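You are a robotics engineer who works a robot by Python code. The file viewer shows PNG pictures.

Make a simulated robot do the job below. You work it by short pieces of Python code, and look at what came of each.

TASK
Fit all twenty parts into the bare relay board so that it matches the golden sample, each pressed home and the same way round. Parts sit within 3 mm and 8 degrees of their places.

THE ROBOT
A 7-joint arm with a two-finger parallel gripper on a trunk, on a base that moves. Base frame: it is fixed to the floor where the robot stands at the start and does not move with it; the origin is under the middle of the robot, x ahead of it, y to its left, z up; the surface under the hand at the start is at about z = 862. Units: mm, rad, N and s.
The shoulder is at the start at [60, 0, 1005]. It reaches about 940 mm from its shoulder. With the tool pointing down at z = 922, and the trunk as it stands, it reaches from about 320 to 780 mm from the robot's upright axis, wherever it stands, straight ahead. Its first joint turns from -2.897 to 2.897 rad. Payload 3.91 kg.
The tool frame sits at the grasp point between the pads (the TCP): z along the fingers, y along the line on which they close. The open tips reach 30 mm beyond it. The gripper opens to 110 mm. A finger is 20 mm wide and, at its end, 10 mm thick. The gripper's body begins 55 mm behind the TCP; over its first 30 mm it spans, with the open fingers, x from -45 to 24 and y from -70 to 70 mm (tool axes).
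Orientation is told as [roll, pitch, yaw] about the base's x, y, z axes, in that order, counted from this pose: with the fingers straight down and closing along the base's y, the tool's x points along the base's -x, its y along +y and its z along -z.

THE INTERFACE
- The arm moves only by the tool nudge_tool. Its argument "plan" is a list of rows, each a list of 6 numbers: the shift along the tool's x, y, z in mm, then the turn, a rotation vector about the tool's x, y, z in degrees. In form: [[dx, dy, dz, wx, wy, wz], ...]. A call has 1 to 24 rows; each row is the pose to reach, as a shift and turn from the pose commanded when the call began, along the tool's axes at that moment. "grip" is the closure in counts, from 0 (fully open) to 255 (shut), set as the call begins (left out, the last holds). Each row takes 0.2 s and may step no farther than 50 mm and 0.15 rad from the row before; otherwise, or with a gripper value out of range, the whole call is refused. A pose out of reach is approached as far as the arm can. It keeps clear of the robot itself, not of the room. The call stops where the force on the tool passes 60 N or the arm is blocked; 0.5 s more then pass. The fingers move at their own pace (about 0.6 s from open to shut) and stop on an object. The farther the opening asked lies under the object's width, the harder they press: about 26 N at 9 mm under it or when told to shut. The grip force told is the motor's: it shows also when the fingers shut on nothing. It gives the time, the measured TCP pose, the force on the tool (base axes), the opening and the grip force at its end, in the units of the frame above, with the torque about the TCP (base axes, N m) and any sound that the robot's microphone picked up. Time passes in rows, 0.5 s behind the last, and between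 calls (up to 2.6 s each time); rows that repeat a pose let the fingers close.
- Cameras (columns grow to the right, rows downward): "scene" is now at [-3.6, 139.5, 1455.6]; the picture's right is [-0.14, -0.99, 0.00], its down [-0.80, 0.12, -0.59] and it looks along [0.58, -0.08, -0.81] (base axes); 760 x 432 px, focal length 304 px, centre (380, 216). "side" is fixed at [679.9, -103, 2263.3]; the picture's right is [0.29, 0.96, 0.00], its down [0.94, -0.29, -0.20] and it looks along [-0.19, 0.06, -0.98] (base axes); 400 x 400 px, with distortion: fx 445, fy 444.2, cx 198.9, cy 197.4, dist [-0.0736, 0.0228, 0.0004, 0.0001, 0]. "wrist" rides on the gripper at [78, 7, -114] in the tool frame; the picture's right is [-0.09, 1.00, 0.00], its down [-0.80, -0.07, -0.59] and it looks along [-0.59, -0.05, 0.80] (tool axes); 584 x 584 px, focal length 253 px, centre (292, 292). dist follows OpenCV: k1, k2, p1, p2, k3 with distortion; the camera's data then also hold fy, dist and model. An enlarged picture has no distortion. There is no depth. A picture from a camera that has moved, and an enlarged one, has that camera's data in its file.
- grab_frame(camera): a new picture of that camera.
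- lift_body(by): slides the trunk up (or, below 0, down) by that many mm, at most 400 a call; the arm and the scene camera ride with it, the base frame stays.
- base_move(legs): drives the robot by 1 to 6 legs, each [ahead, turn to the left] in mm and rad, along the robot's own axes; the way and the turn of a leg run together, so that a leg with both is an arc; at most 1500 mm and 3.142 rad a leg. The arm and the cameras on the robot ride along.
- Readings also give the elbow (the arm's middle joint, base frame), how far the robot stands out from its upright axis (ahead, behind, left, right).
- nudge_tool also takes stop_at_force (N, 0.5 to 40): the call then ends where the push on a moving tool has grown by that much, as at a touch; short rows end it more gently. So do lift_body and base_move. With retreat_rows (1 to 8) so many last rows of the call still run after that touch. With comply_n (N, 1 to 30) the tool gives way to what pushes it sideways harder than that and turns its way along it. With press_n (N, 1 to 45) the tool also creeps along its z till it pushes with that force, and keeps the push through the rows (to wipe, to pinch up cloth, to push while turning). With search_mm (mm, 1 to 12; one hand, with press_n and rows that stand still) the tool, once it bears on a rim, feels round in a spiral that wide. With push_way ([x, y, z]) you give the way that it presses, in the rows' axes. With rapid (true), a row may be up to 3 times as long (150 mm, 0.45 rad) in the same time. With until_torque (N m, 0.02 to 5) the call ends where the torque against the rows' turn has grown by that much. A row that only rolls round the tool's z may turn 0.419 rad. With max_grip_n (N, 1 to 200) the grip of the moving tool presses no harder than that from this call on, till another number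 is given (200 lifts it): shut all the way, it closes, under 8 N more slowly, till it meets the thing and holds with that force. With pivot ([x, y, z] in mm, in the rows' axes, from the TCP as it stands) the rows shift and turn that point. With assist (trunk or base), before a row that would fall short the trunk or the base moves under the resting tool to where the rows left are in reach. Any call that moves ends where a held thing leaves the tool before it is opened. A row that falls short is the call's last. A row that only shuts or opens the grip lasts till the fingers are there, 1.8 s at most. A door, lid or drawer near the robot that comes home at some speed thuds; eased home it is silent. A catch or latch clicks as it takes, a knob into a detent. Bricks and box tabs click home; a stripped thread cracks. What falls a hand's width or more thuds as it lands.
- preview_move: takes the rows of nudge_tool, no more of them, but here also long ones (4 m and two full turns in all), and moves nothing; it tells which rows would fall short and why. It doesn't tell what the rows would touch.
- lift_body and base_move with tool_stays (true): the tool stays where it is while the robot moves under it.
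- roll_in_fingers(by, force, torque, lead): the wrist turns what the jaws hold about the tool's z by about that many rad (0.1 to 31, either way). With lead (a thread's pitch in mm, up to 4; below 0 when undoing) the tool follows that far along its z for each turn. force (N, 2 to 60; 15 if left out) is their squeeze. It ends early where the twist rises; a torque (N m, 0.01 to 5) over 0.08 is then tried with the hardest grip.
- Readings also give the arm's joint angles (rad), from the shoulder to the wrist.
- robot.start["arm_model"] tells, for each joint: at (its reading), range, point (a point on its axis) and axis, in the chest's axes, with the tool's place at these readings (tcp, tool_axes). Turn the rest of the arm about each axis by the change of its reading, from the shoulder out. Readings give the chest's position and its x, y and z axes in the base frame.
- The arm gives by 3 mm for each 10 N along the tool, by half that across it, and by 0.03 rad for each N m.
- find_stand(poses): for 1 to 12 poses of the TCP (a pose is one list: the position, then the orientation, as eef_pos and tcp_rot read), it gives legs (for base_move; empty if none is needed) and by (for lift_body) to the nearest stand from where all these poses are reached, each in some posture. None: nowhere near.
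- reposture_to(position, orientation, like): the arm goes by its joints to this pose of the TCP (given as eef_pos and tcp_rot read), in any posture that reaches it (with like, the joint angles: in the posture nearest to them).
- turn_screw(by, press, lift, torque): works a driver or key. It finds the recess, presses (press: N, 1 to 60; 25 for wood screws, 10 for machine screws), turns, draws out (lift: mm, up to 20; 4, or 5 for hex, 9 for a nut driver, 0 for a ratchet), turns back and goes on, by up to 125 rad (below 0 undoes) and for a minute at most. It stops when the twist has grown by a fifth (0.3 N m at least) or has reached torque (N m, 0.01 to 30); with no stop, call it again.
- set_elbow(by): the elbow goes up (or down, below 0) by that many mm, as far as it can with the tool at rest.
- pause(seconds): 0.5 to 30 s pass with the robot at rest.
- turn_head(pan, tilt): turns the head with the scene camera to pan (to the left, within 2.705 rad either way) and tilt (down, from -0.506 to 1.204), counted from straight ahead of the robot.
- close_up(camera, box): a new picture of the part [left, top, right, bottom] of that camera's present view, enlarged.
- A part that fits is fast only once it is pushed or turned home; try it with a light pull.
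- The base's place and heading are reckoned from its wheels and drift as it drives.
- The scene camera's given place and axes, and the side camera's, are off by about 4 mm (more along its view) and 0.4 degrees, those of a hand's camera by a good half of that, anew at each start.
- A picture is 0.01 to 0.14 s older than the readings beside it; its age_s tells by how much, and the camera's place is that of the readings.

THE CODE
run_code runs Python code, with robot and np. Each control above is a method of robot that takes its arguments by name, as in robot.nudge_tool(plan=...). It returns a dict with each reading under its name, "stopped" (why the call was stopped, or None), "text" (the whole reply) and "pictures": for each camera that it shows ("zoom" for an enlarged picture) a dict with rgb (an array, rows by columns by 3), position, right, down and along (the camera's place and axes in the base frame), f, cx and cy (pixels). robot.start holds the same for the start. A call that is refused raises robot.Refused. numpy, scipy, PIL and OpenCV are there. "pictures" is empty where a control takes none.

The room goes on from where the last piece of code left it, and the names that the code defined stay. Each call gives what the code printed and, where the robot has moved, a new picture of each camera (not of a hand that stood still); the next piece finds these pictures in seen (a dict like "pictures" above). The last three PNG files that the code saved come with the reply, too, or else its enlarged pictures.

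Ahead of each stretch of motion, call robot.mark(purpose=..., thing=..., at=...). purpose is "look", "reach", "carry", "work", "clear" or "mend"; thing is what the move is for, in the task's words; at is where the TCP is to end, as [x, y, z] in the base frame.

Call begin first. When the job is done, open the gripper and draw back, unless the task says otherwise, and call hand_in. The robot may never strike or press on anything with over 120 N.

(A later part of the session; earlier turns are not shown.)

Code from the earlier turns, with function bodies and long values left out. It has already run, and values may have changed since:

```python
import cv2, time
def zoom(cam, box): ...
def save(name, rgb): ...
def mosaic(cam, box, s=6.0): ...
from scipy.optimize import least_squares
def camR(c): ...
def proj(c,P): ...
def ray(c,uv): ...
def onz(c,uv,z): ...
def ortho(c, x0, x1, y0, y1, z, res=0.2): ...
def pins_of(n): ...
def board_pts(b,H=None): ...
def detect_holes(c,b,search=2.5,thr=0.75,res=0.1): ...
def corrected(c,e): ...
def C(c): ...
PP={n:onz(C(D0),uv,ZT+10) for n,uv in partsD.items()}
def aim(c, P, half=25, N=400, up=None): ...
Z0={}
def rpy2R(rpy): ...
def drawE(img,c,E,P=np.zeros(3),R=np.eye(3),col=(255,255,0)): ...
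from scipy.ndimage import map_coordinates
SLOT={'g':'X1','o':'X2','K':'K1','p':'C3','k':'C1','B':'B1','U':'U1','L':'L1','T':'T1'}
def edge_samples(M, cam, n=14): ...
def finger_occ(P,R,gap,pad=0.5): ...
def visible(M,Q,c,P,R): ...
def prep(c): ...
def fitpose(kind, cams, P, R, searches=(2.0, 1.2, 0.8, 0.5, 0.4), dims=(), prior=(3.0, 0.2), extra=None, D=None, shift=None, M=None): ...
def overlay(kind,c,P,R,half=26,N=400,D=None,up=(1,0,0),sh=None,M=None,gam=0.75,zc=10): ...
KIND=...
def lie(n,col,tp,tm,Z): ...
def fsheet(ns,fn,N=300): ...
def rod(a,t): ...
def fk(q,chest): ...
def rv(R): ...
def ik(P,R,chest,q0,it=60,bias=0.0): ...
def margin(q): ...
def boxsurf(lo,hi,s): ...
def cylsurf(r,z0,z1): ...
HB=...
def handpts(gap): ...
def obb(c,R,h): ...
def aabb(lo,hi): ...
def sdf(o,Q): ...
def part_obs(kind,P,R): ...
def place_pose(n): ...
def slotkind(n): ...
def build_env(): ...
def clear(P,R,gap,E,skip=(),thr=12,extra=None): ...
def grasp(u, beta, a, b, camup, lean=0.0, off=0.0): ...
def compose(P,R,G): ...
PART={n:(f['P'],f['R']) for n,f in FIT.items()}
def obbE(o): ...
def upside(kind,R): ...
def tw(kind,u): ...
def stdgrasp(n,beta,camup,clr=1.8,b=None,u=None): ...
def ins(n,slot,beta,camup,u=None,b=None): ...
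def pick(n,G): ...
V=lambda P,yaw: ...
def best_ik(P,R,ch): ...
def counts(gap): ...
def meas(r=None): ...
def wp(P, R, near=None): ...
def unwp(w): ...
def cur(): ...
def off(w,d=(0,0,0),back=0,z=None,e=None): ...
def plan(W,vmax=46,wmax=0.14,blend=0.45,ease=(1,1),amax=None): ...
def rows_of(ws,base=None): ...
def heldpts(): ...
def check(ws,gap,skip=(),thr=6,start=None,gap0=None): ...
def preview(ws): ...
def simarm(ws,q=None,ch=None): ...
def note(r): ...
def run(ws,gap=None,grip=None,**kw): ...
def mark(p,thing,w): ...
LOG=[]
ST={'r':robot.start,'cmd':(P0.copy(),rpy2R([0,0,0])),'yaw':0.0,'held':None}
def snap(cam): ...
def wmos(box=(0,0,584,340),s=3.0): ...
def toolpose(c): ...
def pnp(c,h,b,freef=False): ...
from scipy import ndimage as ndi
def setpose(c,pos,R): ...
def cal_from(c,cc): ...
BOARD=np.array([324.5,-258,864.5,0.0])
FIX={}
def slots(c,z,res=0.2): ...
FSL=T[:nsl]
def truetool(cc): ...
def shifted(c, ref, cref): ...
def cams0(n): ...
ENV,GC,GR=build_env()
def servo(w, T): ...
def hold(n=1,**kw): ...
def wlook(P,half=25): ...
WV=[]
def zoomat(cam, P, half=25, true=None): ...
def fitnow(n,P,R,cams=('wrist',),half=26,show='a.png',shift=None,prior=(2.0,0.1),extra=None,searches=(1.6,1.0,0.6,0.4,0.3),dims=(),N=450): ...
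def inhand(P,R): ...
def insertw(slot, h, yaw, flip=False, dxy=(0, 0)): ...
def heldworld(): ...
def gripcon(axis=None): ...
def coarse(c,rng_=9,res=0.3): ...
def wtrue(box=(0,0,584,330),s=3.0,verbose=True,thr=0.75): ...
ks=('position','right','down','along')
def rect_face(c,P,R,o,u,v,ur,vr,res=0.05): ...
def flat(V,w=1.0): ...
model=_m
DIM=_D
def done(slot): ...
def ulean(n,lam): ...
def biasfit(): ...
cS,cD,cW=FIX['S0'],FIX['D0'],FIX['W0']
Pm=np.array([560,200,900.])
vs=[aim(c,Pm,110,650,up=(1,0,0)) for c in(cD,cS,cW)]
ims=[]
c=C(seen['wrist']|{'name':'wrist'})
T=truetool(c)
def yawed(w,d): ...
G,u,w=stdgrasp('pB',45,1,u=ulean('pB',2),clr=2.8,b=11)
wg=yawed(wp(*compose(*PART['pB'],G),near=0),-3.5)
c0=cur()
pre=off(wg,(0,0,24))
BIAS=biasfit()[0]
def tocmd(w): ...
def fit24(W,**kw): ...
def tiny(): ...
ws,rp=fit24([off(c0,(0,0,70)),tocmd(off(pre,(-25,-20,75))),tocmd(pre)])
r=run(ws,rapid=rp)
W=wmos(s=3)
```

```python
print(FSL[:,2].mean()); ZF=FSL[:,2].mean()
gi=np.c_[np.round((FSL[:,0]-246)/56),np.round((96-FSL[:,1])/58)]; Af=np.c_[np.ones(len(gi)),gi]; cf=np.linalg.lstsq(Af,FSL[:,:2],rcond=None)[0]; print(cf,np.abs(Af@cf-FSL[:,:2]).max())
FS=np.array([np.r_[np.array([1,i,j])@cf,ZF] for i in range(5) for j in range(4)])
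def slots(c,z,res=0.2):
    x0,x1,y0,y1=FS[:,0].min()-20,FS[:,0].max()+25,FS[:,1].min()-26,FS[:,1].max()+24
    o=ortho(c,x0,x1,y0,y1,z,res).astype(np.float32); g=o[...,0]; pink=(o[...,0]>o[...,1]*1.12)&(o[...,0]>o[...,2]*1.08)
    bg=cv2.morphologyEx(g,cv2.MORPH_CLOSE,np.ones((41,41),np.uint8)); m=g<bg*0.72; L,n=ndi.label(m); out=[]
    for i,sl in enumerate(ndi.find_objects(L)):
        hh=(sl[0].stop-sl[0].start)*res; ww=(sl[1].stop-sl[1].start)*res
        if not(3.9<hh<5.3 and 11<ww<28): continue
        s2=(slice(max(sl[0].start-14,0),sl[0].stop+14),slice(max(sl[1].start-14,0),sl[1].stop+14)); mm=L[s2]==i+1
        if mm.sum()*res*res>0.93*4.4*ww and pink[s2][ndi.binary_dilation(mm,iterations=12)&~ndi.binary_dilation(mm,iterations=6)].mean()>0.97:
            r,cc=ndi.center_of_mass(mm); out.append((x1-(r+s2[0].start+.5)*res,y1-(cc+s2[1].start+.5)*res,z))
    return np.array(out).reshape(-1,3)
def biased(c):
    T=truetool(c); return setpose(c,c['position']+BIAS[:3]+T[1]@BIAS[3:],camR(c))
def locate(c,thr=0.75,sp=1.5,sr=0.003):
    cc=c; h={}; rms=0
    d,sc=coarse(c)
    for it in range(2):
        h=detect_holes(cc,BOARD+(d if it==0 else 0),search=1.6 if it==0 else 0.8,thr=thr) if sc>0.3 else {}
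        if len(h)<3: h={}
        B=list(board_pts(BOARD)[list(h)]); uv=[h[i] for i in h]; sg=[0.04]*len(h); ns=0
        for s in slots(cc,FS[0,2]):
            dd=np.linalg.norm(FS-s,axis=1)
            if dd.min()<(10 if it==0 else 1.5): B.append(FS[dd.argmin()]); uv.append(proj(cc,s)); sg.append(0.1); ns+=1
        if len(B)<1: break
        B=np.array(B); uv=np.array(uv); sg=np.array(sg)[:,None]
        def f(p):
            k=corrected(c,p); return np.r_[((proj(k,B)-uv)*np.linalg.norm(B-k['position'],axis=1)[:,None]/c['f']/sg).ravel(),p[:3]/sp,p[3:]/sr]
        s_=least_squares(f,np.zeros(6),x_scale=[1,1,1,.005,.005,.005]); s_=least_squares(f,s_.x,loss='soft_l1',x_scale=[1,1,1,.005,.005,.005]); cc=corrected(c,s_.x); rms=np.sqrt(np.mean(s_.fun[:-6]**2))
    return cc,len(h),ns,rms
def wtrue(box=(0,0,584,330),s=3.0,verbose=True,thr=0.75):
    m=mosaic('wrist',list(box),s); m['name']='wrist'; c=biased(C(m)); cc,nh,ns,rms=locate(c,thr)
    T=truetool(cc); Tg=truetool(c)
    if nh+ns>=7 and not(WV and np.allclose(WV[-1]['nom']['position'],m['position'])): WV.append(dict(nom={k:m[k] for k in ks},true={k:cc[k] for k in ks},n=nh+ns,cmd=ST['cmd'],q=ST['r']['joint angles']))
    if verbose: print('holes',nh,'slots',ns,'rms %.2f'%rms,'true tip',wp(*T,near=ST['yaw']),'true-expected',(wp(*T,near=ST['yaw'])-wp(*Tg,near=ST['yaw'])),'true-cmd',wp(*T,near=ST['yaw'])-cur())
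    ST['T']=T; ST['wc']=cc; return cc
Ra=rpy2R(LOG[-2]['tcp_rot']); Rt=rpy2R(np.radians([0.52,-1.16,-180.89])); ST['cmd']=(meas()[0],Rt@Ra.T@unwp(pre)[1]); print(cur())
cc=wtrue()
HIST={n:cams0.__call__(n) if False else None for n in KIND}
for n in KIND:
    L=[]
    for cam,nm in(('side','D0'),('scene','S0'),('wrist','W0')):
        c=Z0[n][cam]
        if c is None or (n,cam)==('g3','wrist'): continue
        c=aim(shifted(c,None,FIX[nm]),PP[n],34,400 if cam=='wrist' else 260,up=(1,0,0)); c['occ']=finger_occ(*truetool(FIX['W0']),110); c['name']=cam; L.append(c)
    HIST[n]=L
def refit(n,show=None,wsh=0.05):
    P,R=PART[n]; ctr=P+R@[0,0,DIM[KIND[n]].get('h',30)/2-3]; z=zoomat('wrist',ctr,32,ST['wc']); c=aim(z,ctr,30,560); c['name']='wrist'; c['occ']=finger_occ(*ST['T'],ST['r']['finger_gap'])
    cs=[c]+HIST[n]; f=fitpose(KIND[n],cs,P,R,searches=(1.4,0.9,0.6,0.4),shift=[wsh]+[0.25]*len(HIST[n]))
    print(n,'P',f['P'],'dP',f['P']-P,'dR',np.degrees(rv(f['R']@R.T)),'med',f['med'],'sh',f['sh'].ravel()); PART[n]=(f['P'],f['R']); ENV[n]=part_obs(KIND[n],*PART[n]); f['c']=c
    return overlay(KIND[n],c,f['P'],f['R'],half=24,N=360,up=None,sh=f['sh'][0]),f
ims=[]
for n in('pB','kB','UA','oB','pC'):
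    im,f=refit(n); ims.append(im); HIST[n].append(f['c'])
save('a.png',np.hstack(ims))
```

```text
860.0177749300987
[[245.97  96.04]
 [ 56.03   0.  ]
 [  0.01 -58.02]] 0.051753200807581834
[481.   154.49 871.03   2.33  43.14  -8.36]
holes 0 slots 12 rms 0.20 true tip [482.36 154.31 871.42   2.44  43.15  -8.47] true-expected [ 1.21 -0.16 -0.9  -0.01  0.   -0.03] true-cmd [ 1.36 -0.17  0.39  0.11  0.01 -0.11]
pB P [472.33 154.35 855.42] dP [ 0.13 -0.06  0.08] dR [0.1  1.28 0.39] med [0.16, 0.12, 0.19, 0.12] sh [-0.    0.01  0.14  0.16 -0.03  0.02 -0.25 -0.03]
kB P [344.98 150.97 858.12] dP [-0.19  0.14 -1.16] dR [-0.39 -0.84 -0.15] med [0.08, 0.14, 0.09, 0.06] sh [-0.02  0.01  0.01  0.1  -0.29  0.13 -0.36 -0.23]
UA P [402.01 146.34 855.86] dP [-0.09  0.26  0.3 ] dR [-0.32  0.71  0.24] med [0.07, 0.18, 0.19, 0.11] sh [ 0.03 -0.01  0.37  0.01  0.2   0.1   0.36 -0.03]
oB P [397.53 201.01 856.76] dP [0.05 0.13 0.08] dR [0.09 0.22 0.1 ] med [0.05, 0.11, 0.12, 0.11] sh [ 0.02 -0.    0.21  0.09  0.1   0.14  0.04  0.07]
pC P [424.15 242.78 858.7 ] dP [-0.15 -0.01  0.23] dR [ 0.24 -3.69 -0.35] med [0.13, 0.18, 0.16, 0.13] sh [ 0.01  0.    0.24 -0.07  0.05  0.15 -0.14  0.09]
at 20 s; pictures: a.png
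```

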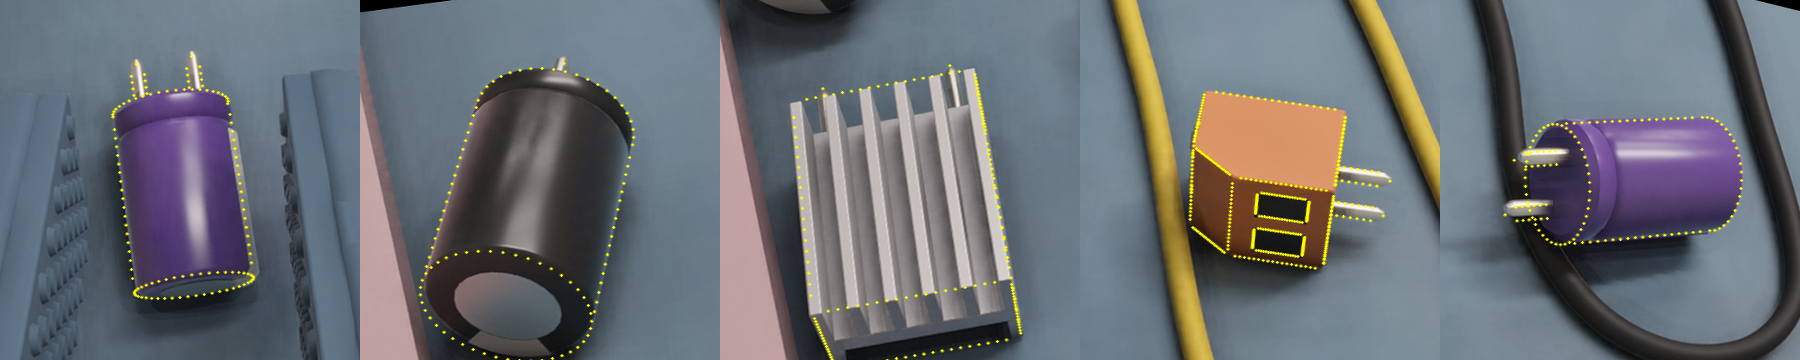

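```python
src=open('/workdir/vis.py').read()
old="                if on: Q.append(np.stack([m['x']+m['r']*np.cos(A),m['y']+m['r']*np.sin(A),0*A+z],1)); T.append(np.stack([-np.sin(A),np.cos(A),0*A],1)); W.append(np.full(len(A),m['w']))"
new='''                if on:
                    rho=m.get('rho',0.0); sg=1 if z==m['z1'] else -1; e=np.stack([np.cos(A),np.sin(A),0*A],1); c0=np.array([m['x'],m['y'],z-sg*rho])+(m['r']-rho)*e
                    vr=((cam-c0)*e).sum(1); vz=(cam-c0)[:,2]*sg; sil=vr*vz<0; th=np.where(sil,np.arctan2(np.abs(vr),np.abs(vz)),np.pi/4)
                    Q.append(c0+rho*(np.cos(th)[:,None]*e+sg*np.sin(th)[:,None]*np.array([0,0,1.]))); T.append(np.stack([-np.sin(A),np.cos(A),0*A],1)); W.append(np.where(sil,1.0,0.3)*m['w'])'''
assert old in src; src=src.replace(old,new)
src=src.replace("        return np.vstack([np.c_[n,d],[0,0,1,-m['z1']],[0,0,-1,m['z0']]])","        rho=m.get('rho',0); q=np.sqrt(.5); ex=[np.c_[n*q,0*_A+s*q,(d+rho*0.6-s*z)*q] for s,z in((1,m['z1']),(-1,m['z0']))]\n        return np.vstack([np.c_[n,d],[0,0,1,-m['z1']],[0,0,-1,m['z0']]]+ex)")
src=src.replace("Q.append([c0+0.5*u]); T.append([s]); W.append([1.0])","Q.append([c0+0.5*u]*2); T.append([s]*2); W.append([1.0]*2)")
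open('/workdir/vis.py','w').write(src); _m=model; _D=DIM; exec(src); _model0=model; DIM=_D
def model(kind,D=None):
    D=D or DIM[kind]; M=_model0(kind,D)
    if kind in'go':
        for x,y in pins_of(SLOT[kind]):
            X=-D['d']/2-0.15; M.append(flat([(X,y-2.45,3),(X,y+2.45,3),(X,y+2.45,9.7),(X,y-2.45,9.7)]))
            M.append(dict(t='ring',x=2.0,y=y,r=2.4,z=D['h']+0.3))
    if kind in'pkB':
        M[0]['rho']=D['rho']; M.append(dict(t='ring',x=0,y=0,r=D['rd'],z=D['h']+0.1))
    return M
DIM['p'].update(rho=0.8,rd=5.2,r=7.9,h=24.8); DIM['k'].update(rho=0.8,rd=7.3,h=32); DIM['B'].update(rho=0.8,rd=1.6,h=16)
ims=[]
for n in('pB','pC','pA','kB','kA','bz'):
    cs=HIST[n]; f=fitpose(KIND[n],cs,*PART[n],searches=(1.4,0.9,0.6,0.4),shift=[0.15]*len(cs),dims=('r','h','rd','pl') if n!='kA' and n!='bz' else('r','h','rd'))
    print(n,f['P'],f['R'][:,2],f['R'][:,1],{k:round(float(v),2) for k,v in f['D'].items()},f['med'])
    ims.append(np.vstack([overlay(KIND[n],cs[i],f['P'],f['R'],half=22,N=320,up=None,sh=f['sh'][i],D=f['D']) for i in(-1,1 if len(cs)>2 else 0)]))
save('a.png',np.hstack(ims))
```

```text
Traceback (most recent call last):
  File "code39", line 23, in <module>
    cs=HIST[n]; f=fitpose(KIND[n],cs,*PART[n],searches=(1.4,0.9,0.6,0.4),shift=[0.15]*len(cs),dims=('r','h','rd','pl') if n!='kA' and n!='bz' else('r','h','rd'))
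                  ~~~~~~~^^^^^^^^^^^^^^^^^^^^^^^^^^^^^^^^^^^^^^^^^^^^^^^^^^^^^^^^^^^^^^^^^^^^^^^^^^^^^^^^^^^^^^^^^^^^^^^^^^^^^^^^^^^^^^^^^^^^^^^^^^^^^^^^^^^^^^^^
ValueError: all the input array dimensions except for the concatenation axis must match exactly, but along dimension 1, the array at index 0 has size 4 and the array at index 3 has size 5
at 20 s; pictures: none, as the robot has not moved
```

```python
src=open('/workdir/vis.py').read().replace("np.c_[n*q,0*_A","np.c_[n[:,:2]*q,0*_A")
open('/workdir/vis.py','w').write(src)
def reload_vis():
    global model,_model0,DIM
    m,D=model,DIM; exec(open('/workdir/vis.py').read(),globals()); _model0=model; model=m; DIM=D
reload_vis()
ims=[]
for n in('pB','pC','pA','kB','kA','bz'):
    cs=HIST[n]; f=fitpose(KIND[n],cs,*PART[n],searches=(1.4,0.9,0.6,0.4),shift=[0.15]*len(cs),dims=('r','h','rd','pl') if n!='kA' and n!='bz' else('r','h','rd'))
    print(n,f['P'],f['R'][:,2],f['R'][:,1],{k:round(float(v),2) for k,v in f['D'].items()},f['med'])
    ims.append(np.vstack([overlay(KIND[n],cs[i],f['P'],f['R'],half=22,N=320,up=None,sh=f['sh'][i],D=f['D']) for i in(-1,1 if len(cs)>2 else 0)]))
save('a.png',np.hstack(ims))
```

```text
pB [472.17 154.26 856.18] [ 0.99 -0.1  -0.02] [0.1  0.99 0.04] {'r': 7.79, 'h': 24.78, 'rho': 0.8, 'rd': 6.48, 'pl': 7.29, 'pr': 0.9} [0.11, 0.13, 0.1, 0.09]
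pC [424.08 243.17 859.37] [-0.08  0.99 -0.15] [ 0.54 -0.08 -0.84] {'r': 8.0, 'h': 24.33, 'rho': 0.8, 'rd': 5.2, 'pl': 7.33, 'pr': 0.9} [0.13, 0.2, 0.17, 0.09]
pA [637.57  88.29 855.83] [-0.69 -0.72 -0.01] [ 0.7  -0.67 -0.26] {'r': 7.88, 'h': 24.5, 'rho': 0.8, 'rd': 5.22, 'pl': 6.86, 'pr': 0.9} [0.14, 0.11, 0.1]
kB [345.09 151.02 858.79] [ 0.91 -0.4   0.01] [-0.08 -0.2  -0.98] {'r': 10.94, 'h': 31.68, 'rho': 0.8, 'rd': 6.85, 'pl': 7.36, 'pr': 0.9} [0.11, 0.11, 0.08, 0.11]
kA [245.9  -19.59 861.16] [ 0.   -0.01  1.  ] [0.16 0.99 0.01] {'r': 11.13, 'h': 30.72, 'rho': 0.8, 'rd': 7.03, 'pl': 7.0, 'pr': 0.9} [0.19, 0.07]
bz [333.95 309.87 854.29] [-0.    0.01  1.  ] [-0.15  0.99 -0.01] {'r': 10.97, 'h': 16.33, 'rho': 0.8, 'rd': 1.79, 'pl': 7.0, 'pr': 0.9} [0.06, 0.07]
at 20 s; pictures: a.png
```

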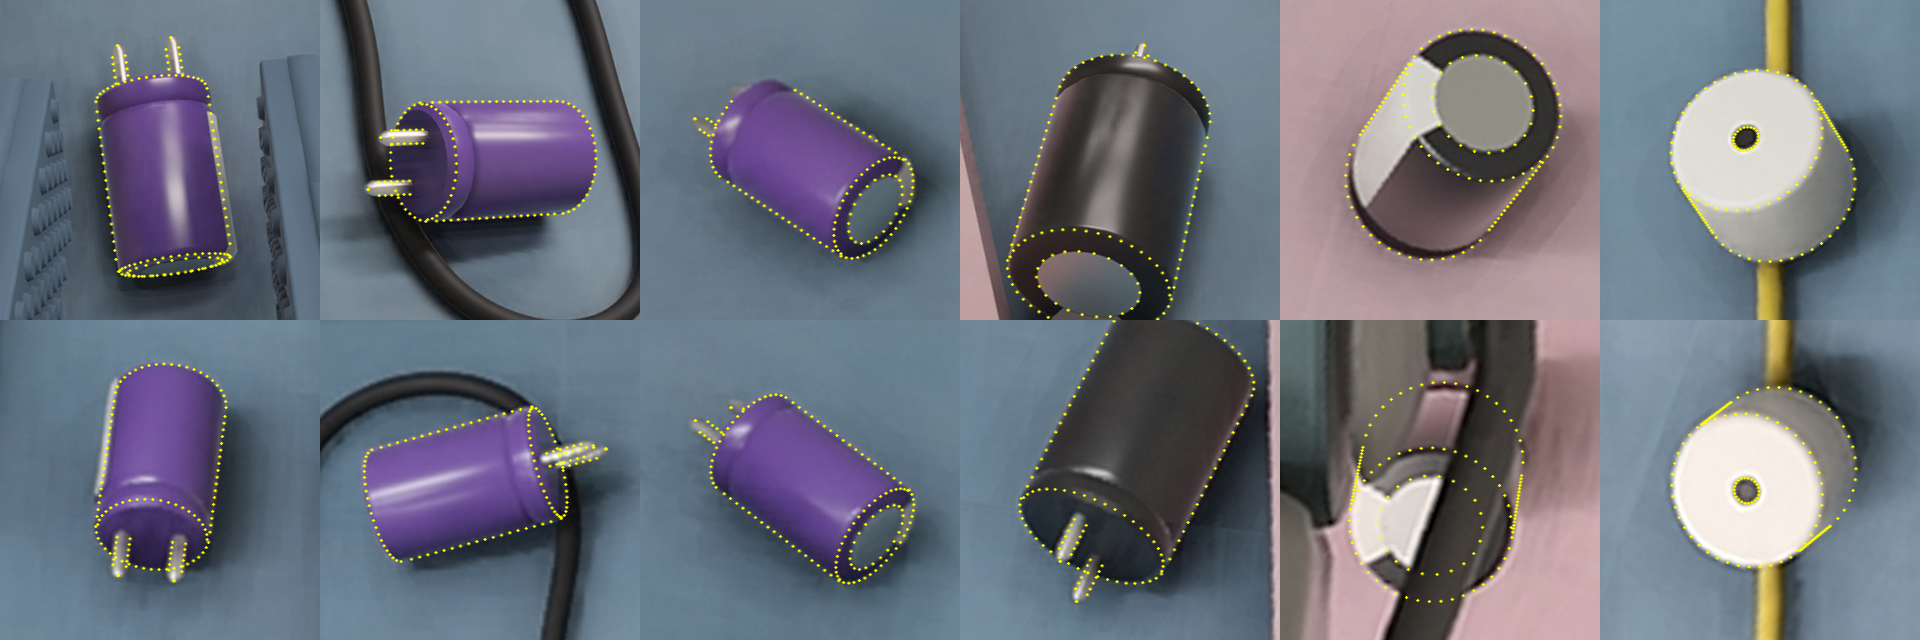

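```python
DIM['p'].update(r=7.95,h=24.7,rd=5.15,pl=7.2); DIM['k'].update(r=11,h=31.8,rd=7.0,pl=7.2); DIM['B'].update(r=11,h=16.2,rd=1.75)
ZT=848.3
def flatcon(kind):
    return lambda P,R,D:[(R[2,2])/0.004,(P[2]-ZT-D['r'])/0.2]
for n in('pB','pA','kB','pC','kA','bz'):
    cs=HIST[n]; f=fitpose(KIND[n],cs,*PART[n],searches=(1.2,0.8,0.5,0.4),shift=[0.15]*len(cs),extra=flatcon(KIND[n]) if n in('pB','pA','kB') else None); PART[n]=(f['P'],f['R']); ENV[n]=part_obs(KIND[n],*PART[n]); print(n,f['P'],f['R'][:,2],f['R'][:,1])
G,u,w=stdgrasp('pB',47,1,u=ulean('pB',1.5),clr=2.2,b=11); wg=yawed(wp(*compose(*PART['pB'],G),near=0),-4); print(wg,clear(*unwp(wg),21,ENV,thr=8))
wc=servo(wg,ST['T']); ws=plan([off(wc,(0,0,8)),wc],vmax=6)
print(len(ws),wc)
r=run(ws,gap=20.8,stop_at_force=6)
if not r['stopped']: r=hold(1,grip=255)
wtrue()
ST['held']=('pB',*inhand(*PART['pB']))
f=fitnow('pB',*PART['pB'],cams=('wrist','scene'),half=22,extra=gripcon(),prior=(1.5,0.08),shift=[1e-3,.25])
```

```text
pB [472.19 154.29 856.17] [ 1.  -0.1 -0. ] [0.1  1.   0.02]
pA [637.47  88.22 856.03] [-0.7  -0.72  0.  ] [ 0.69 -0.68 -0.25]
kB [345.01 150.98 859.06] [ 0.92 -0.4  -0.  ] [-0.08 -0.19 -0.98]
pC [424.06 243.03 859.3 ] [-0.08  0.99 -0.15] [ 0.54 -0.08 -0.84]
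kA [246.05 -19.81 860.41] [-0.01 -0.    1.  ] [0.1  0.99 0.  ]
bz [333.96 309.87 854.36] [-0.    0.01  1.  ] [-0.12  0.99 -0.01]
[483.14 153.19 857.2    2.06  43.22  -8.17] {'body/fix': 4.1, 'fing/table': 1.3, 'fing/foam': 3.7, 'fing/pB': 1.6}
5 [481.78 153.37 856.81   1.95  43.2   -8.06]
t 20.8 tip [482.48 151.93 857.93] rpy [ 2.41 43.14 -8.08] F [-0.1, 1.3, 2.7] gap 20.9 gf 0.0 | err [ 0.64 -1.68  1.14] [ 0.32 -0.11 -0.33] | None ["joints allow a turn about the tool's z of: [3.316, -4.363]"]
t 21.4 tip [482.5  151.35 857.76] rpy [ 1.55 43.26 -8.54] F [-0.4, 0.1, 4.2] gap 14.6 gf 25.8 | err [ 0.74 -1.98  0.94] [-0.28  0.1  -0.2 ] | None ['mean force: [-0.04, 0.09, 3.49]', "joints allow a turn about the tool's z of: [3.316, -4.363]"]
holes 0 slots 10 rms 0.19 true tip [484.1  152.72 856.74   1.65  43.23  -8.54] true-expected [ 1.26  0.99 -0.47  0.07 -0.03  0.01] true-cmd [ 2.32 -0.65 -0.07 -0.29  0.03 -0.48]
pB P [471.83 154.63 857.46] dP [-0.36  0.34  1.28] dR [-5.14  0.4  -4.2 ] med [0.1, 0.14] [77, 83] sd [0.07 0.06 0.24 0.26 0.39 2.26] sh [ 0.1  -0.23] {}
at 21 s; pictures: scene, wrist, side, a.png
```

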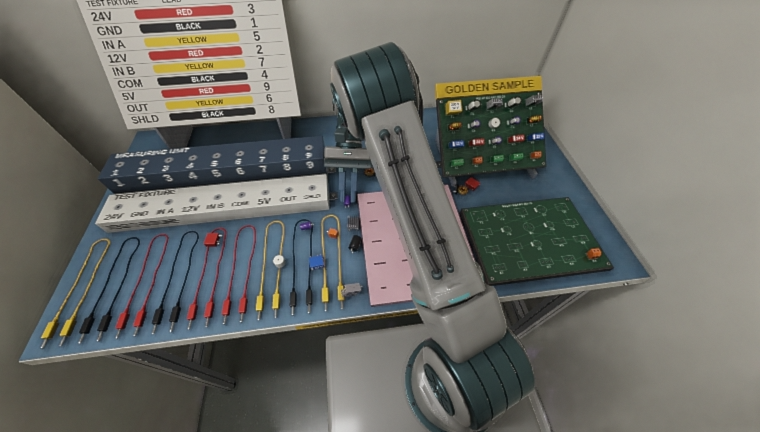

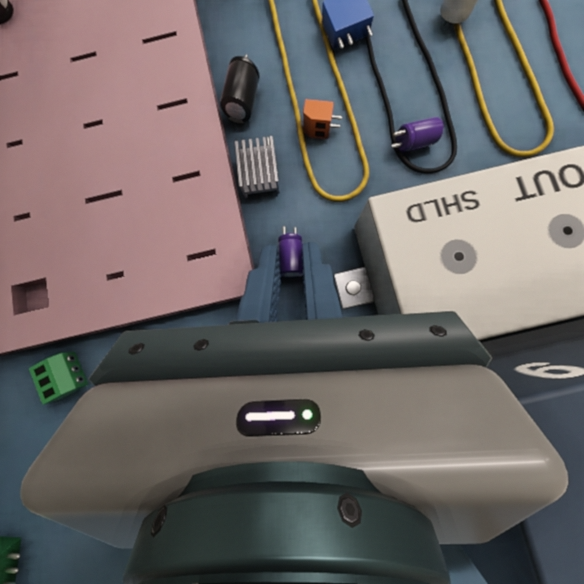

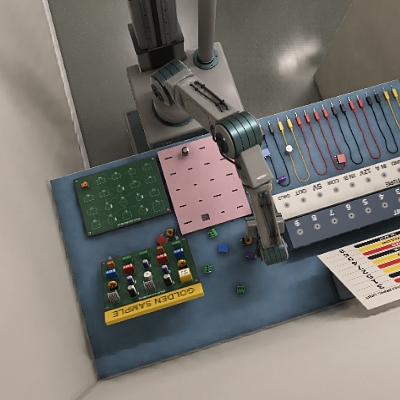

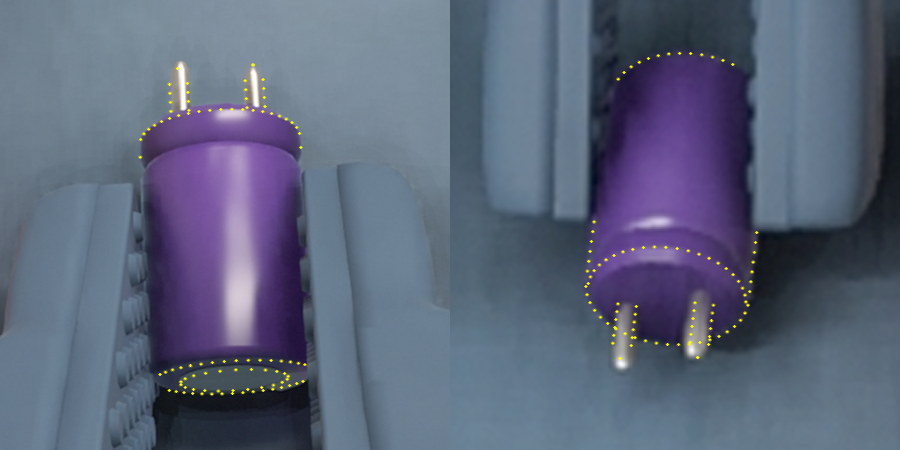

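```python
def escore(kind,cams,P,R,sh,D=None):
    M=model(kind,D); out=[]
    for c,s_ in zip(cams,sh):
        prep(c); Q,T,W=edge_samples(M,(c['position']-P)@R); v=visible(M,Q,c,P,R); sc=c['f']/np.linalg.norm(P-c['position'])
        if v.sum()<3: out.append(0); continue
        uv=proj(c,P+Q[v]@R.T); tt=proj(c,P+(Q[v]+0.1*T[v])@R.T)-uv; tt/=np.linalg.norm(tt,axis=1)[:,None]+1e-9; nn=np.stack([-tt[:,1],tt[:,0]],1); uv=uv+s_*sc-0.5; d=0.25*sc
        g=lambda S:np.stack([map_coordinates(c['g'][...,k],[S[:,1],S[:,0]],order=1,mode='nearest') for k in range(3)],-1)
        G=np.linalg.norm(g(uv+d*nn)-g(uv-d*nn),axis=1); out.append(float((np.sqrt(np.minimum(G,50))*W[v]).sum()))
    return out
def multifit(kind,cs,P,R,starts,**kw):
    best=None; ctr=np.array([0,0,10.]); d=P+R@ctr-cs[0]['position']; d/=np.linalg.norm(d)
    for dd,roll,pit in starts:
        R2=rod(ST['T'][1][:,1],np.radians(pit))@R@rod((0,0,1),np.radians(roll)); P2=P+R@ctr+dd*d-R2@ctr
        f=fitpose(kind,cs,P2,R2,**kw); f['score']=sum(escore(kind,cs,f['P'],f['R'],f['sh'],f['D']))
        if best is None or f['score']>best['score']: best=f
    return best
def fitnow(n,P,R,cams=('wrist','scene','side'),half=24,show='a.png',shift=0.25,prior=(1.5,0.06),extra=None,searches=(1.3,0.8,0.5,0.3),dims=(),N=450,starts=None):
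    T=ST['T']; cs=[]; kind=KIND[n]; zc=DIM[kind].get('h',30)/2-3; ctr=P+R@[0,0,zc]
    for cam in cams:
        z=zoomat(cam,ctr,half+8,ST['wc'] if cam=='wrist' else None)
        if z is None: continue
        c=aim(z,ctr,half+6,560 if cam=='wrist' else 260); c['name']=cam; c['occ']=finger_occ(*T,ST['r']['finger_gap']); cs.append(c)
    starts=starts or([(0,0,0),(1.2,0,0),(-1.2,0,0)]+([(0,8,0),(0,-8,0),(1.2,8,0),(1.2,-8,0)] if kind in'pk' else [(0,0,3),(0,0,-3)]))
    f=multifit(kind,cs,P,R,starts,searches=searches,prior=prior,shift=[1e-3 if c['name']=='wrist' else shift for c in cs],extra=extra,dims=dims)
    print(n,'P',f['P'],'dP',f['P']-P,'dR',np.degrees(rv(f['R']@R.T)),'med',f['med'],f['n'],'sd',f['sd'],'sh',f['sh'][1:].ravel(),{k:round(f['D'][k],2) for k in dims})
    if show: save(show,np.hstack([overlay(kind,c,f['P'],f['R'],half=half,N=N,up=None,sh=s,D=f['D'],zc=zc) for c,s in zip(cs,f['sh'])]))
    f['cams']=cs; return f
f=fitnow('pB',*PART['pB'],cams=('wrist','scene'),half=22,extra=gripcon())
ST['held']=('pB',*inhand(f['P'],f['R'])); ENV.pop('pB',None); print(ST['held'])
w1=insertw('C4',12,0); c0=cur(); print(w1, clear(*unwp(insertw('C4',0,0)),22,ENV,thr=15))
ws,rp=fit24([off(c0,(-6,-3,60)),tocmd(off(w1,(10,20,50))),tocmd(w1)]); print(len(ws),rp,check(ws,15),simarm(ws)); print(preview(ws))
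```

```text
pB P [471.77 154.66 857.17] dP [-0.42  0.37  1.  ] dR [-11.99   0.43  -4.31] med [0.07, 0.18] [79, 80] sd [0.07 0.06 0.24 0.25 0.4  2.02] sh [ 0.03 -0.32] {}
('pB', array([ 9.39, -0.15, 38.23]), array([[-0.68, -0.14, -0.72],
       [-0.21,  0.98, -0.  ],
       [ 0.7 ,  0.15, -0.7 ]]))
[ 347.59 -309.7   888.97   -0.19  -45.8    11.98] {'fing/board': 5.3}
16 False {'body/fix': (4.2, 0)} ((0.16, 10, 4), array([ 0.6 ,  0.46, -0.72,  2.3 ,  1.4 ,  1.12, -2.56]))
every row is in reach
at 21 s; pictures: scene, wrist, side, a.png
```

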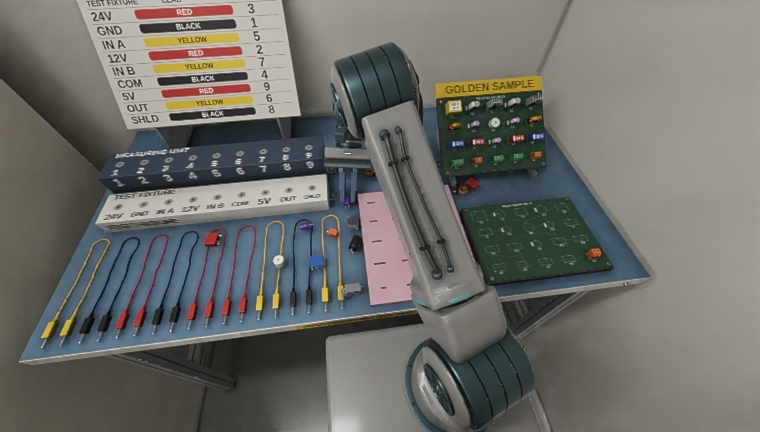

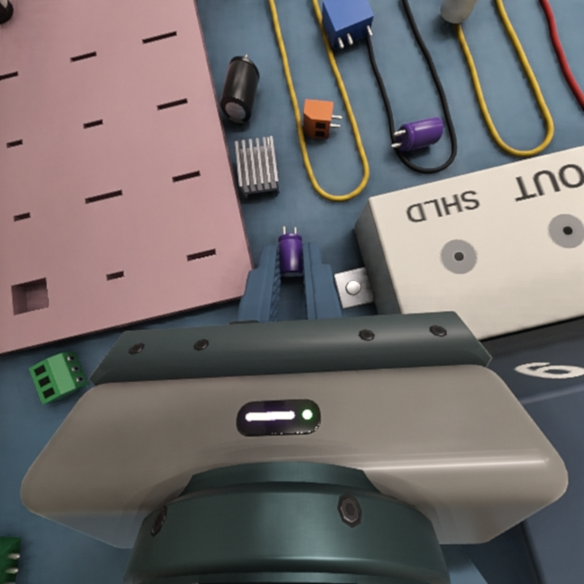

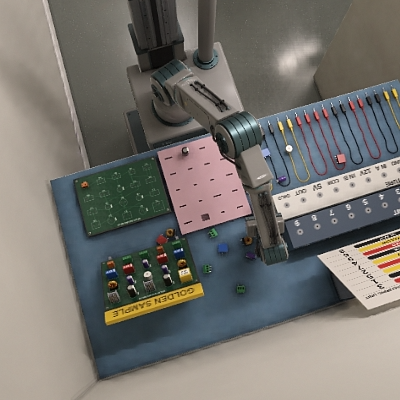

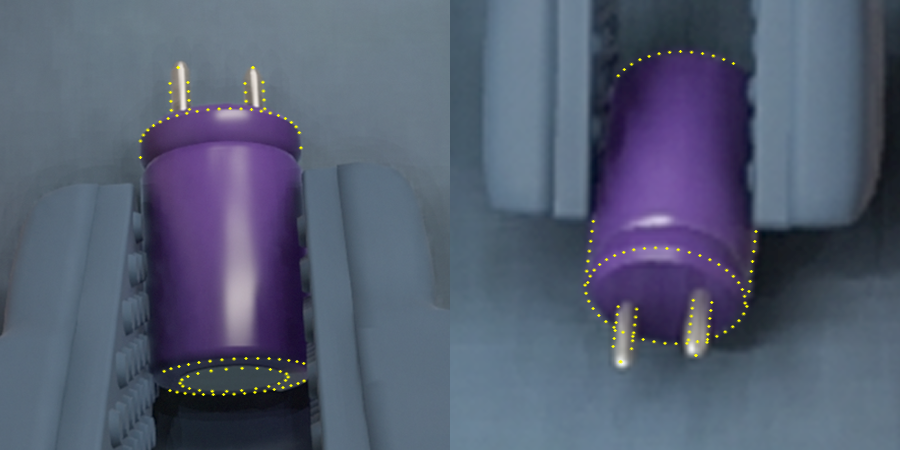

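```python
ws,rp=fit24([off(c0,(-6,-3,60)),tocmd(off(w1,(45,30,50))),tocmd(w1)]); print(len(ws),rp,check(ws,15),simarm(ws)[0])
mark('carry','purple capacitor',insertw('C4',0,0))
r=run(ws,rapid=rp); print(r['joint angles'],r['elbow'])
cc=wtrue(box=(0,0,584,340)); save('b.png',np.clip(255*(cc['rgb']/255.)**0.7,0,255))
f=fitnow('pB',*heldworld(),half=22,extra=gripcon())
print('part',f['P']-place_pose('C4')[0],np.degrees(rv(f['R'])))
```

```text
17 False {'body/fix': (4.1, 0)} (0.2, 11, 4)
t 25.2 tip [ 346.46 -310.77  889.18] rpy [ -0.06 -45.78  11.69] F [-0.2, 0.6, -0.9] gap 14.2 gf 26.4 | err [-0.1  -1.34 -1.47] [ 0.09  0.04 -0.2 ] | None ["joints allow a turn about the tool's z of: [5.585, -0.349]"]
[0.682, 0.436, -0.628, 2.299, 1.381, 1.075, -2.56] [190.4, -134.9, 1333.9]
holes 35 slots 0 rms 0.88 true tip [ 347.41 -310.87  886.52   -0.02  -45.81   11.74] true-expected [-0.28 -0.33 -0.44  0.06  0.01 -0.08] true-cmd [ 0.85 -1.48 -4.13  0.17 -0.01 -0.24]
pB P [ 346.35 -311.47  874.01] dP [-0.47 -0.32 -0.05] dR [-0.03 -0.92 -6.1 ] med [0.1, 0.0, 0.13] [82, 2, 57] sd [0.22 0.06 0.06 0.21 0.26 2.29] sh [ 0.   -0.   -0.12  0.13] {}
part [-0.65 -1.47  9.51] [ 0.09 -0.92 -6.22]
at 25 s; pictures: scene, wrist, side, b.png, a.png
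```

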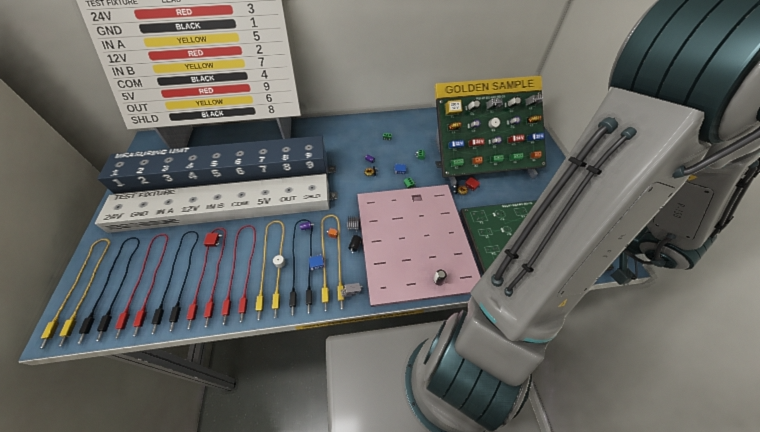

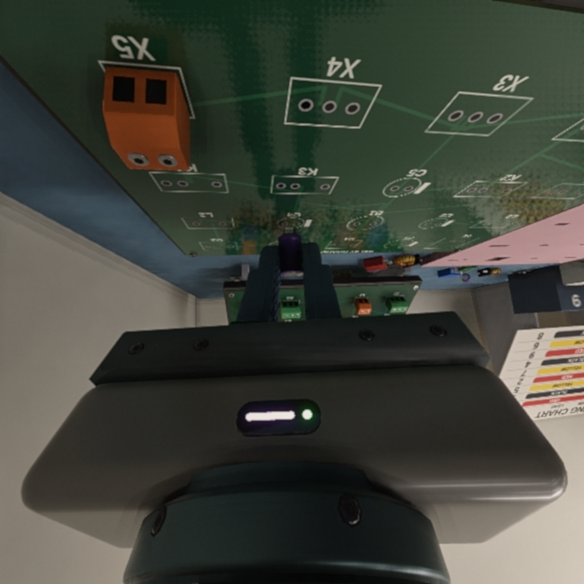

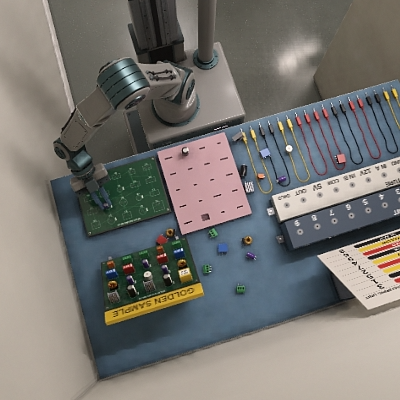

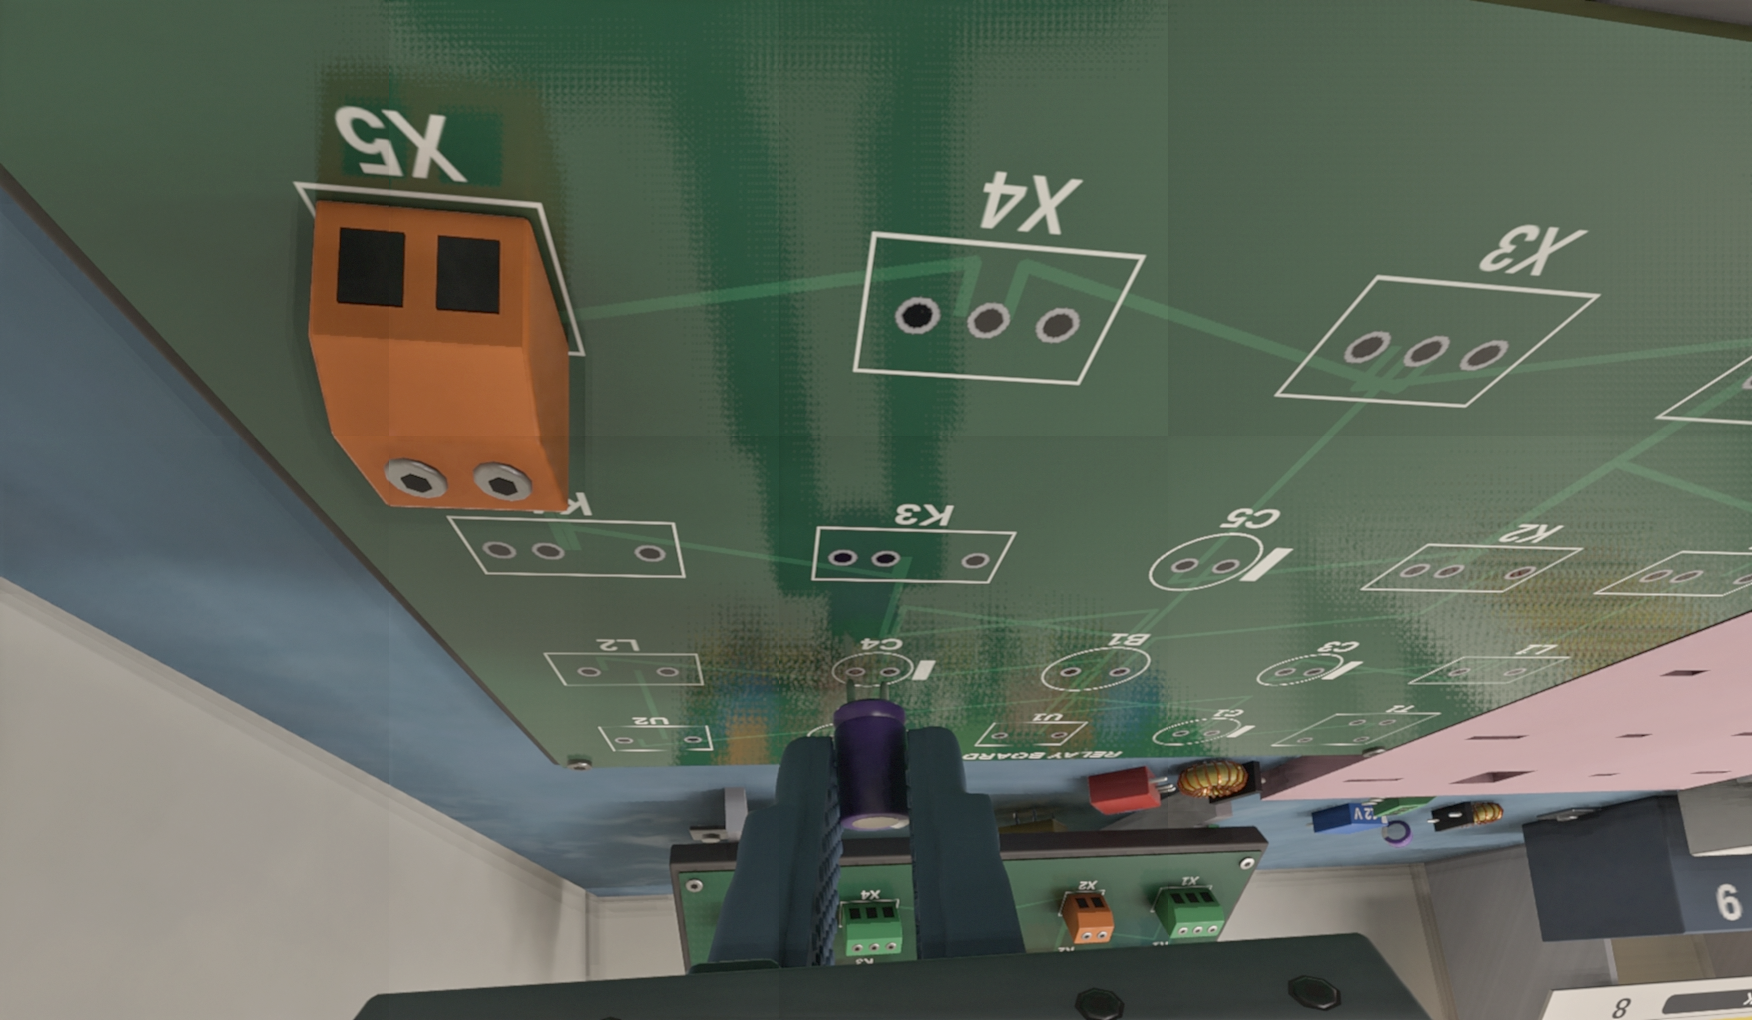

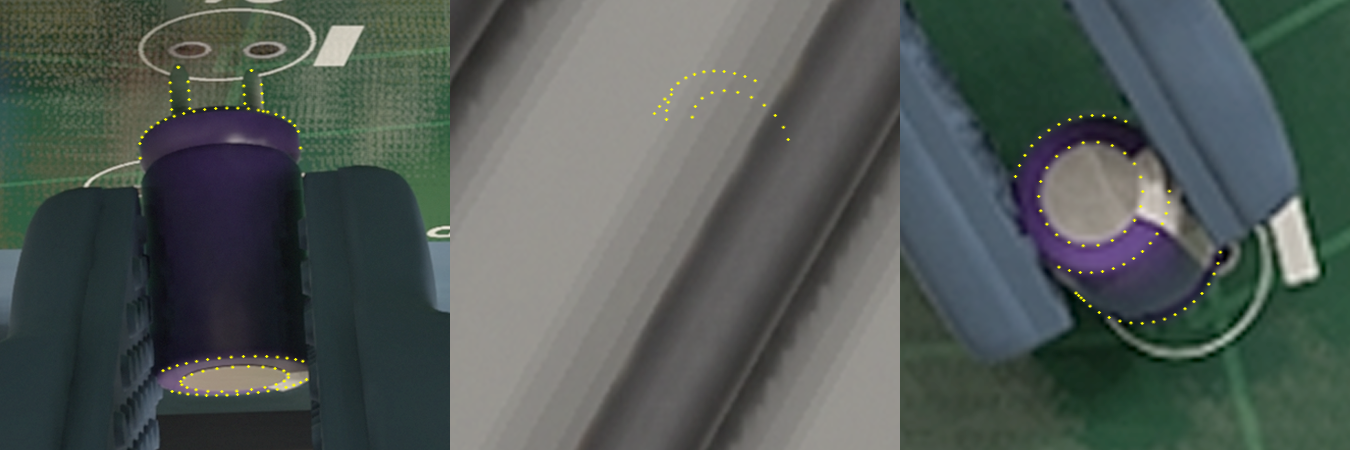

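```python
fC=f
z=zoom('wrist',[295,225,393,323]); zT1=setpose(dict(z),cc['position'],camR(cc)); 
im=np.clip(255*(z['rgb']/255.)**0.5,0,255).astype(np.uint8)[::-1,::-1]; save('a.png',cv2.resize(im[150:450],None,fx=3,fy=3,interpolation=cv2.INTER_CUBIC))
for uv in[(1015,815),(1050,813),(1005,828),(1062,826)]: print(onz(cc,uv,ZT),onz(cc,uv,ZT+7))
```

```text
[ 572.55 -201.07  848.3 ] [ 540.57 -212.29  855.3 ]
[ 570.04 -182.38  848.3 ] [ 538.27 -195.16  855.3 ]
[ 607.02 -195.68  848.3 ] [ 572.16 -207.36  855.3 ]
[ 606.33 -161.16  848.3 ] [ 571.53 -175.72  855.3 ]
at 25 s; pictures: a.png
```

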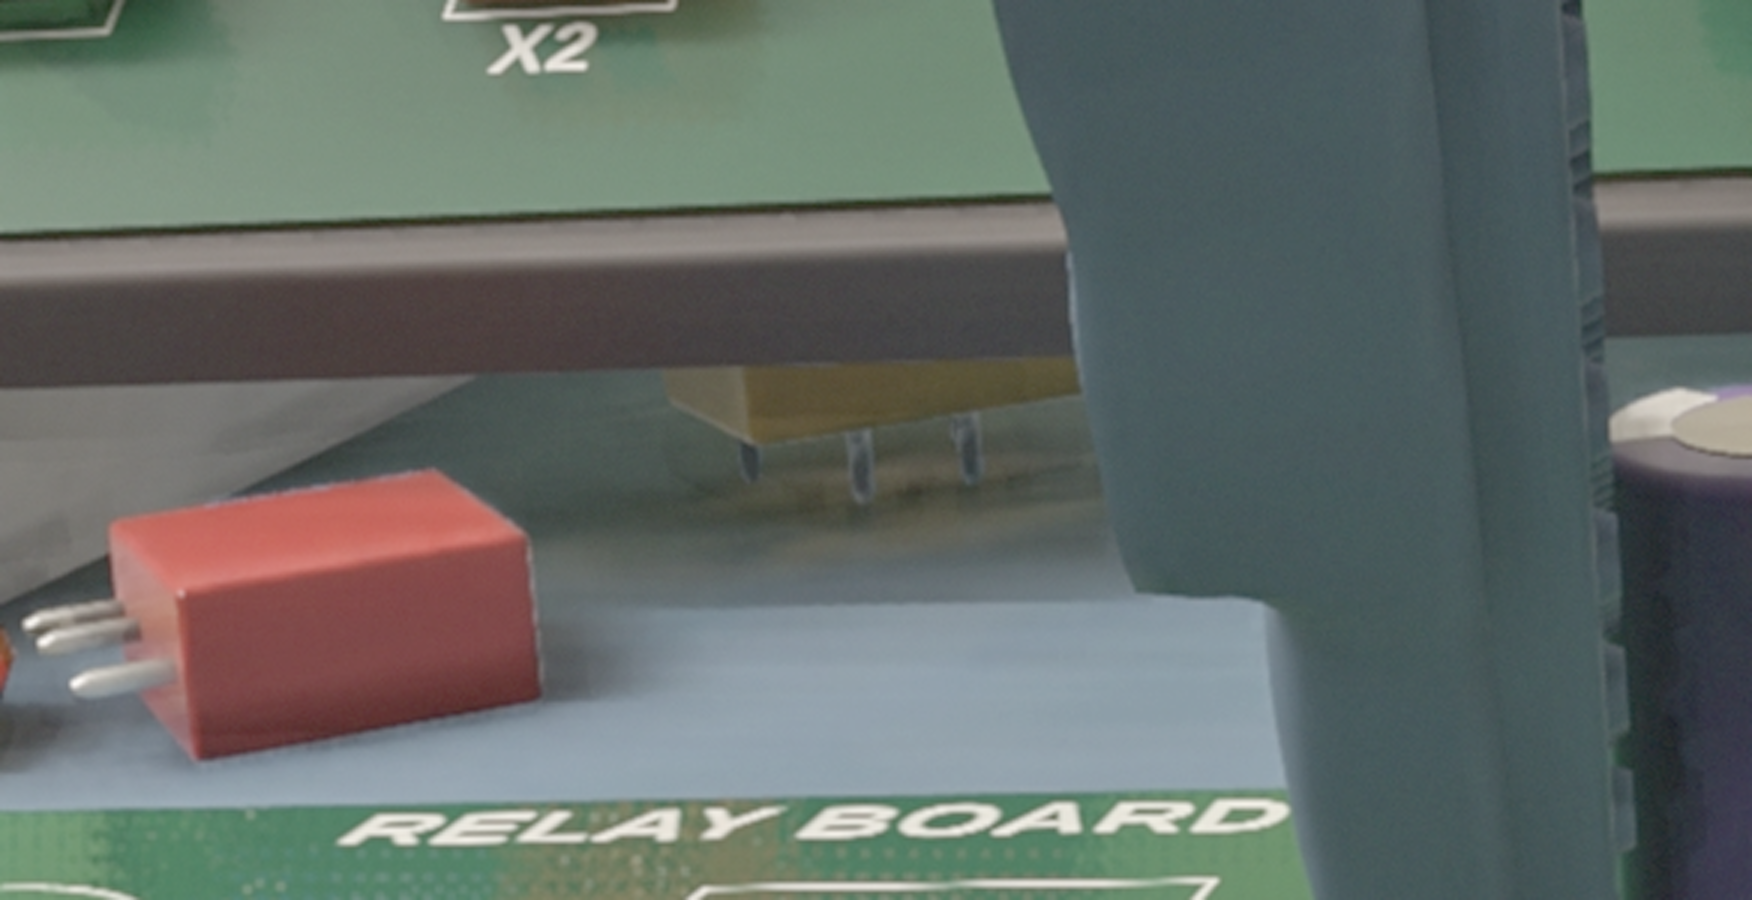

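```python
f=fC
ims=[rect_face(f['cams'][2],f['P'],f['R'],(0,0,24.7),(0,1,0),(-1,0,0),(-12,12),(-12,12)),rect_face(HIST['kA'][1],*PART['kA'],(0,0,31.8),(0,1,0),(-1,0,0),(-12,12),(-12,12)),rect_face(HIST['kB'][-1],*PART['kB'],(0,0,31.8),(0,1,0),(-1,0,0),(-12,12),(-12,12)),rect_face(HIST['pA'][1],*PART['pA'],(0,0,24.7),(0,1,0),(-1,0,0),(-12,12),(-12,12))]
save('a.png',np.hstack(ims))
```

```text
at 25 s; pictures: a.png
```

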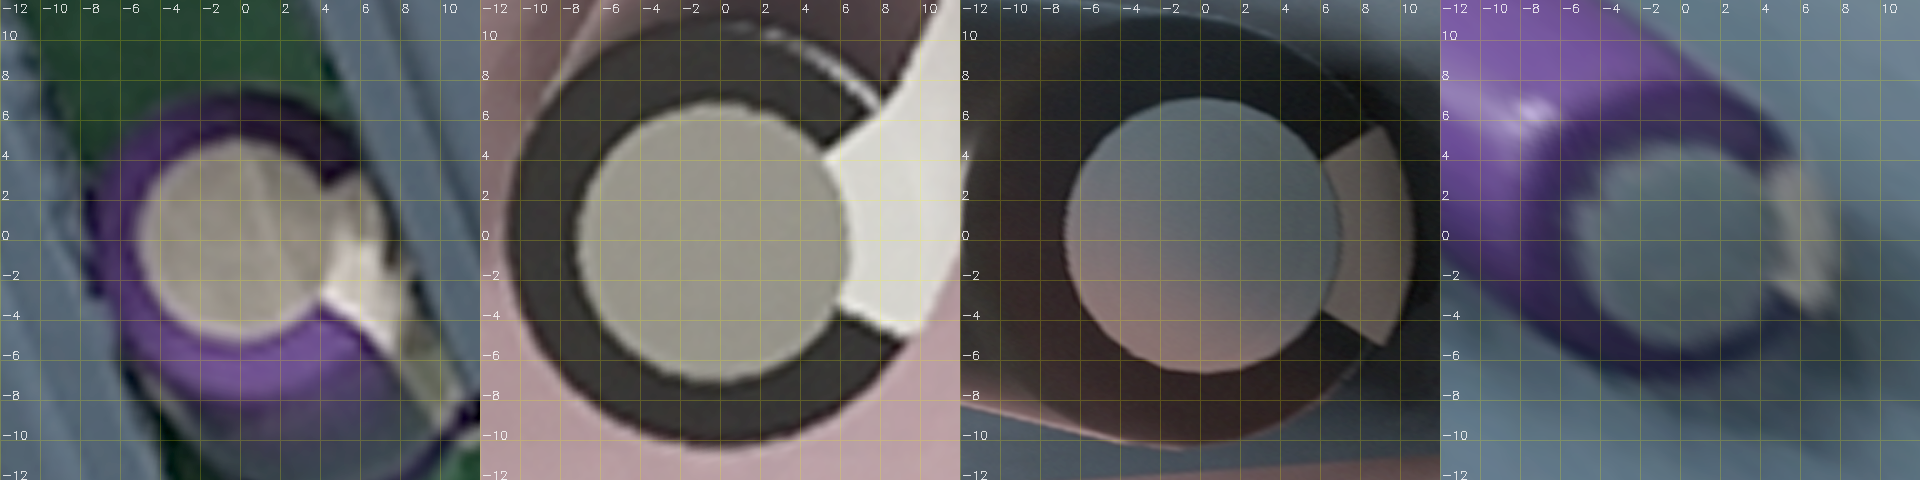

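```python
_model1=model
def seg(a,b): return dict(t='poly',V=np.array([a,b],float),E=[(0,1)],flat=True)
def model(kind,D=None):
    D=D or DIM[kind]; M=_model1(kind,D)
    if kind in'pk':
        for s in(1,-1):
            e=np.array([s*np.sin(np.radians(32)),np.cos(np.radians(32)),0]); zt=np.array([0,0,D['h']+0.12])
            M+= [seg(e*(D['rd']+0.3)+zt,e*(D['r']-0.5)+zt)]*2; M.append(seg(e*(D['r']+0.2)+[0,0,6],e*(D['r']+0.2)+[0,0,D['h']-1]))
    return M
f=fitnow('pB',fC['P'],fC['R'],cams=('wrist','side'),half=20,extra=gripcon(),N=500)
print('part',f['P']-place_pose('C4')[0],np.degrees(rv(f['R'])))
```

```text
pB P [ 346.38 -311.5   874.03] dP [ 0.03 -0.02  0.03] dR [ 0.26 -0.02 -2.19] med [0.1, 0.04] [132, 120] sd [0.22 0.06 0.06 0.19 0.24 0.55] sh [-0.09  0.12] {}
part [-0.62 -1.5   9.53] [ 0.33 -0.92 -8.41]
at 25 s; pictures: a.png
```

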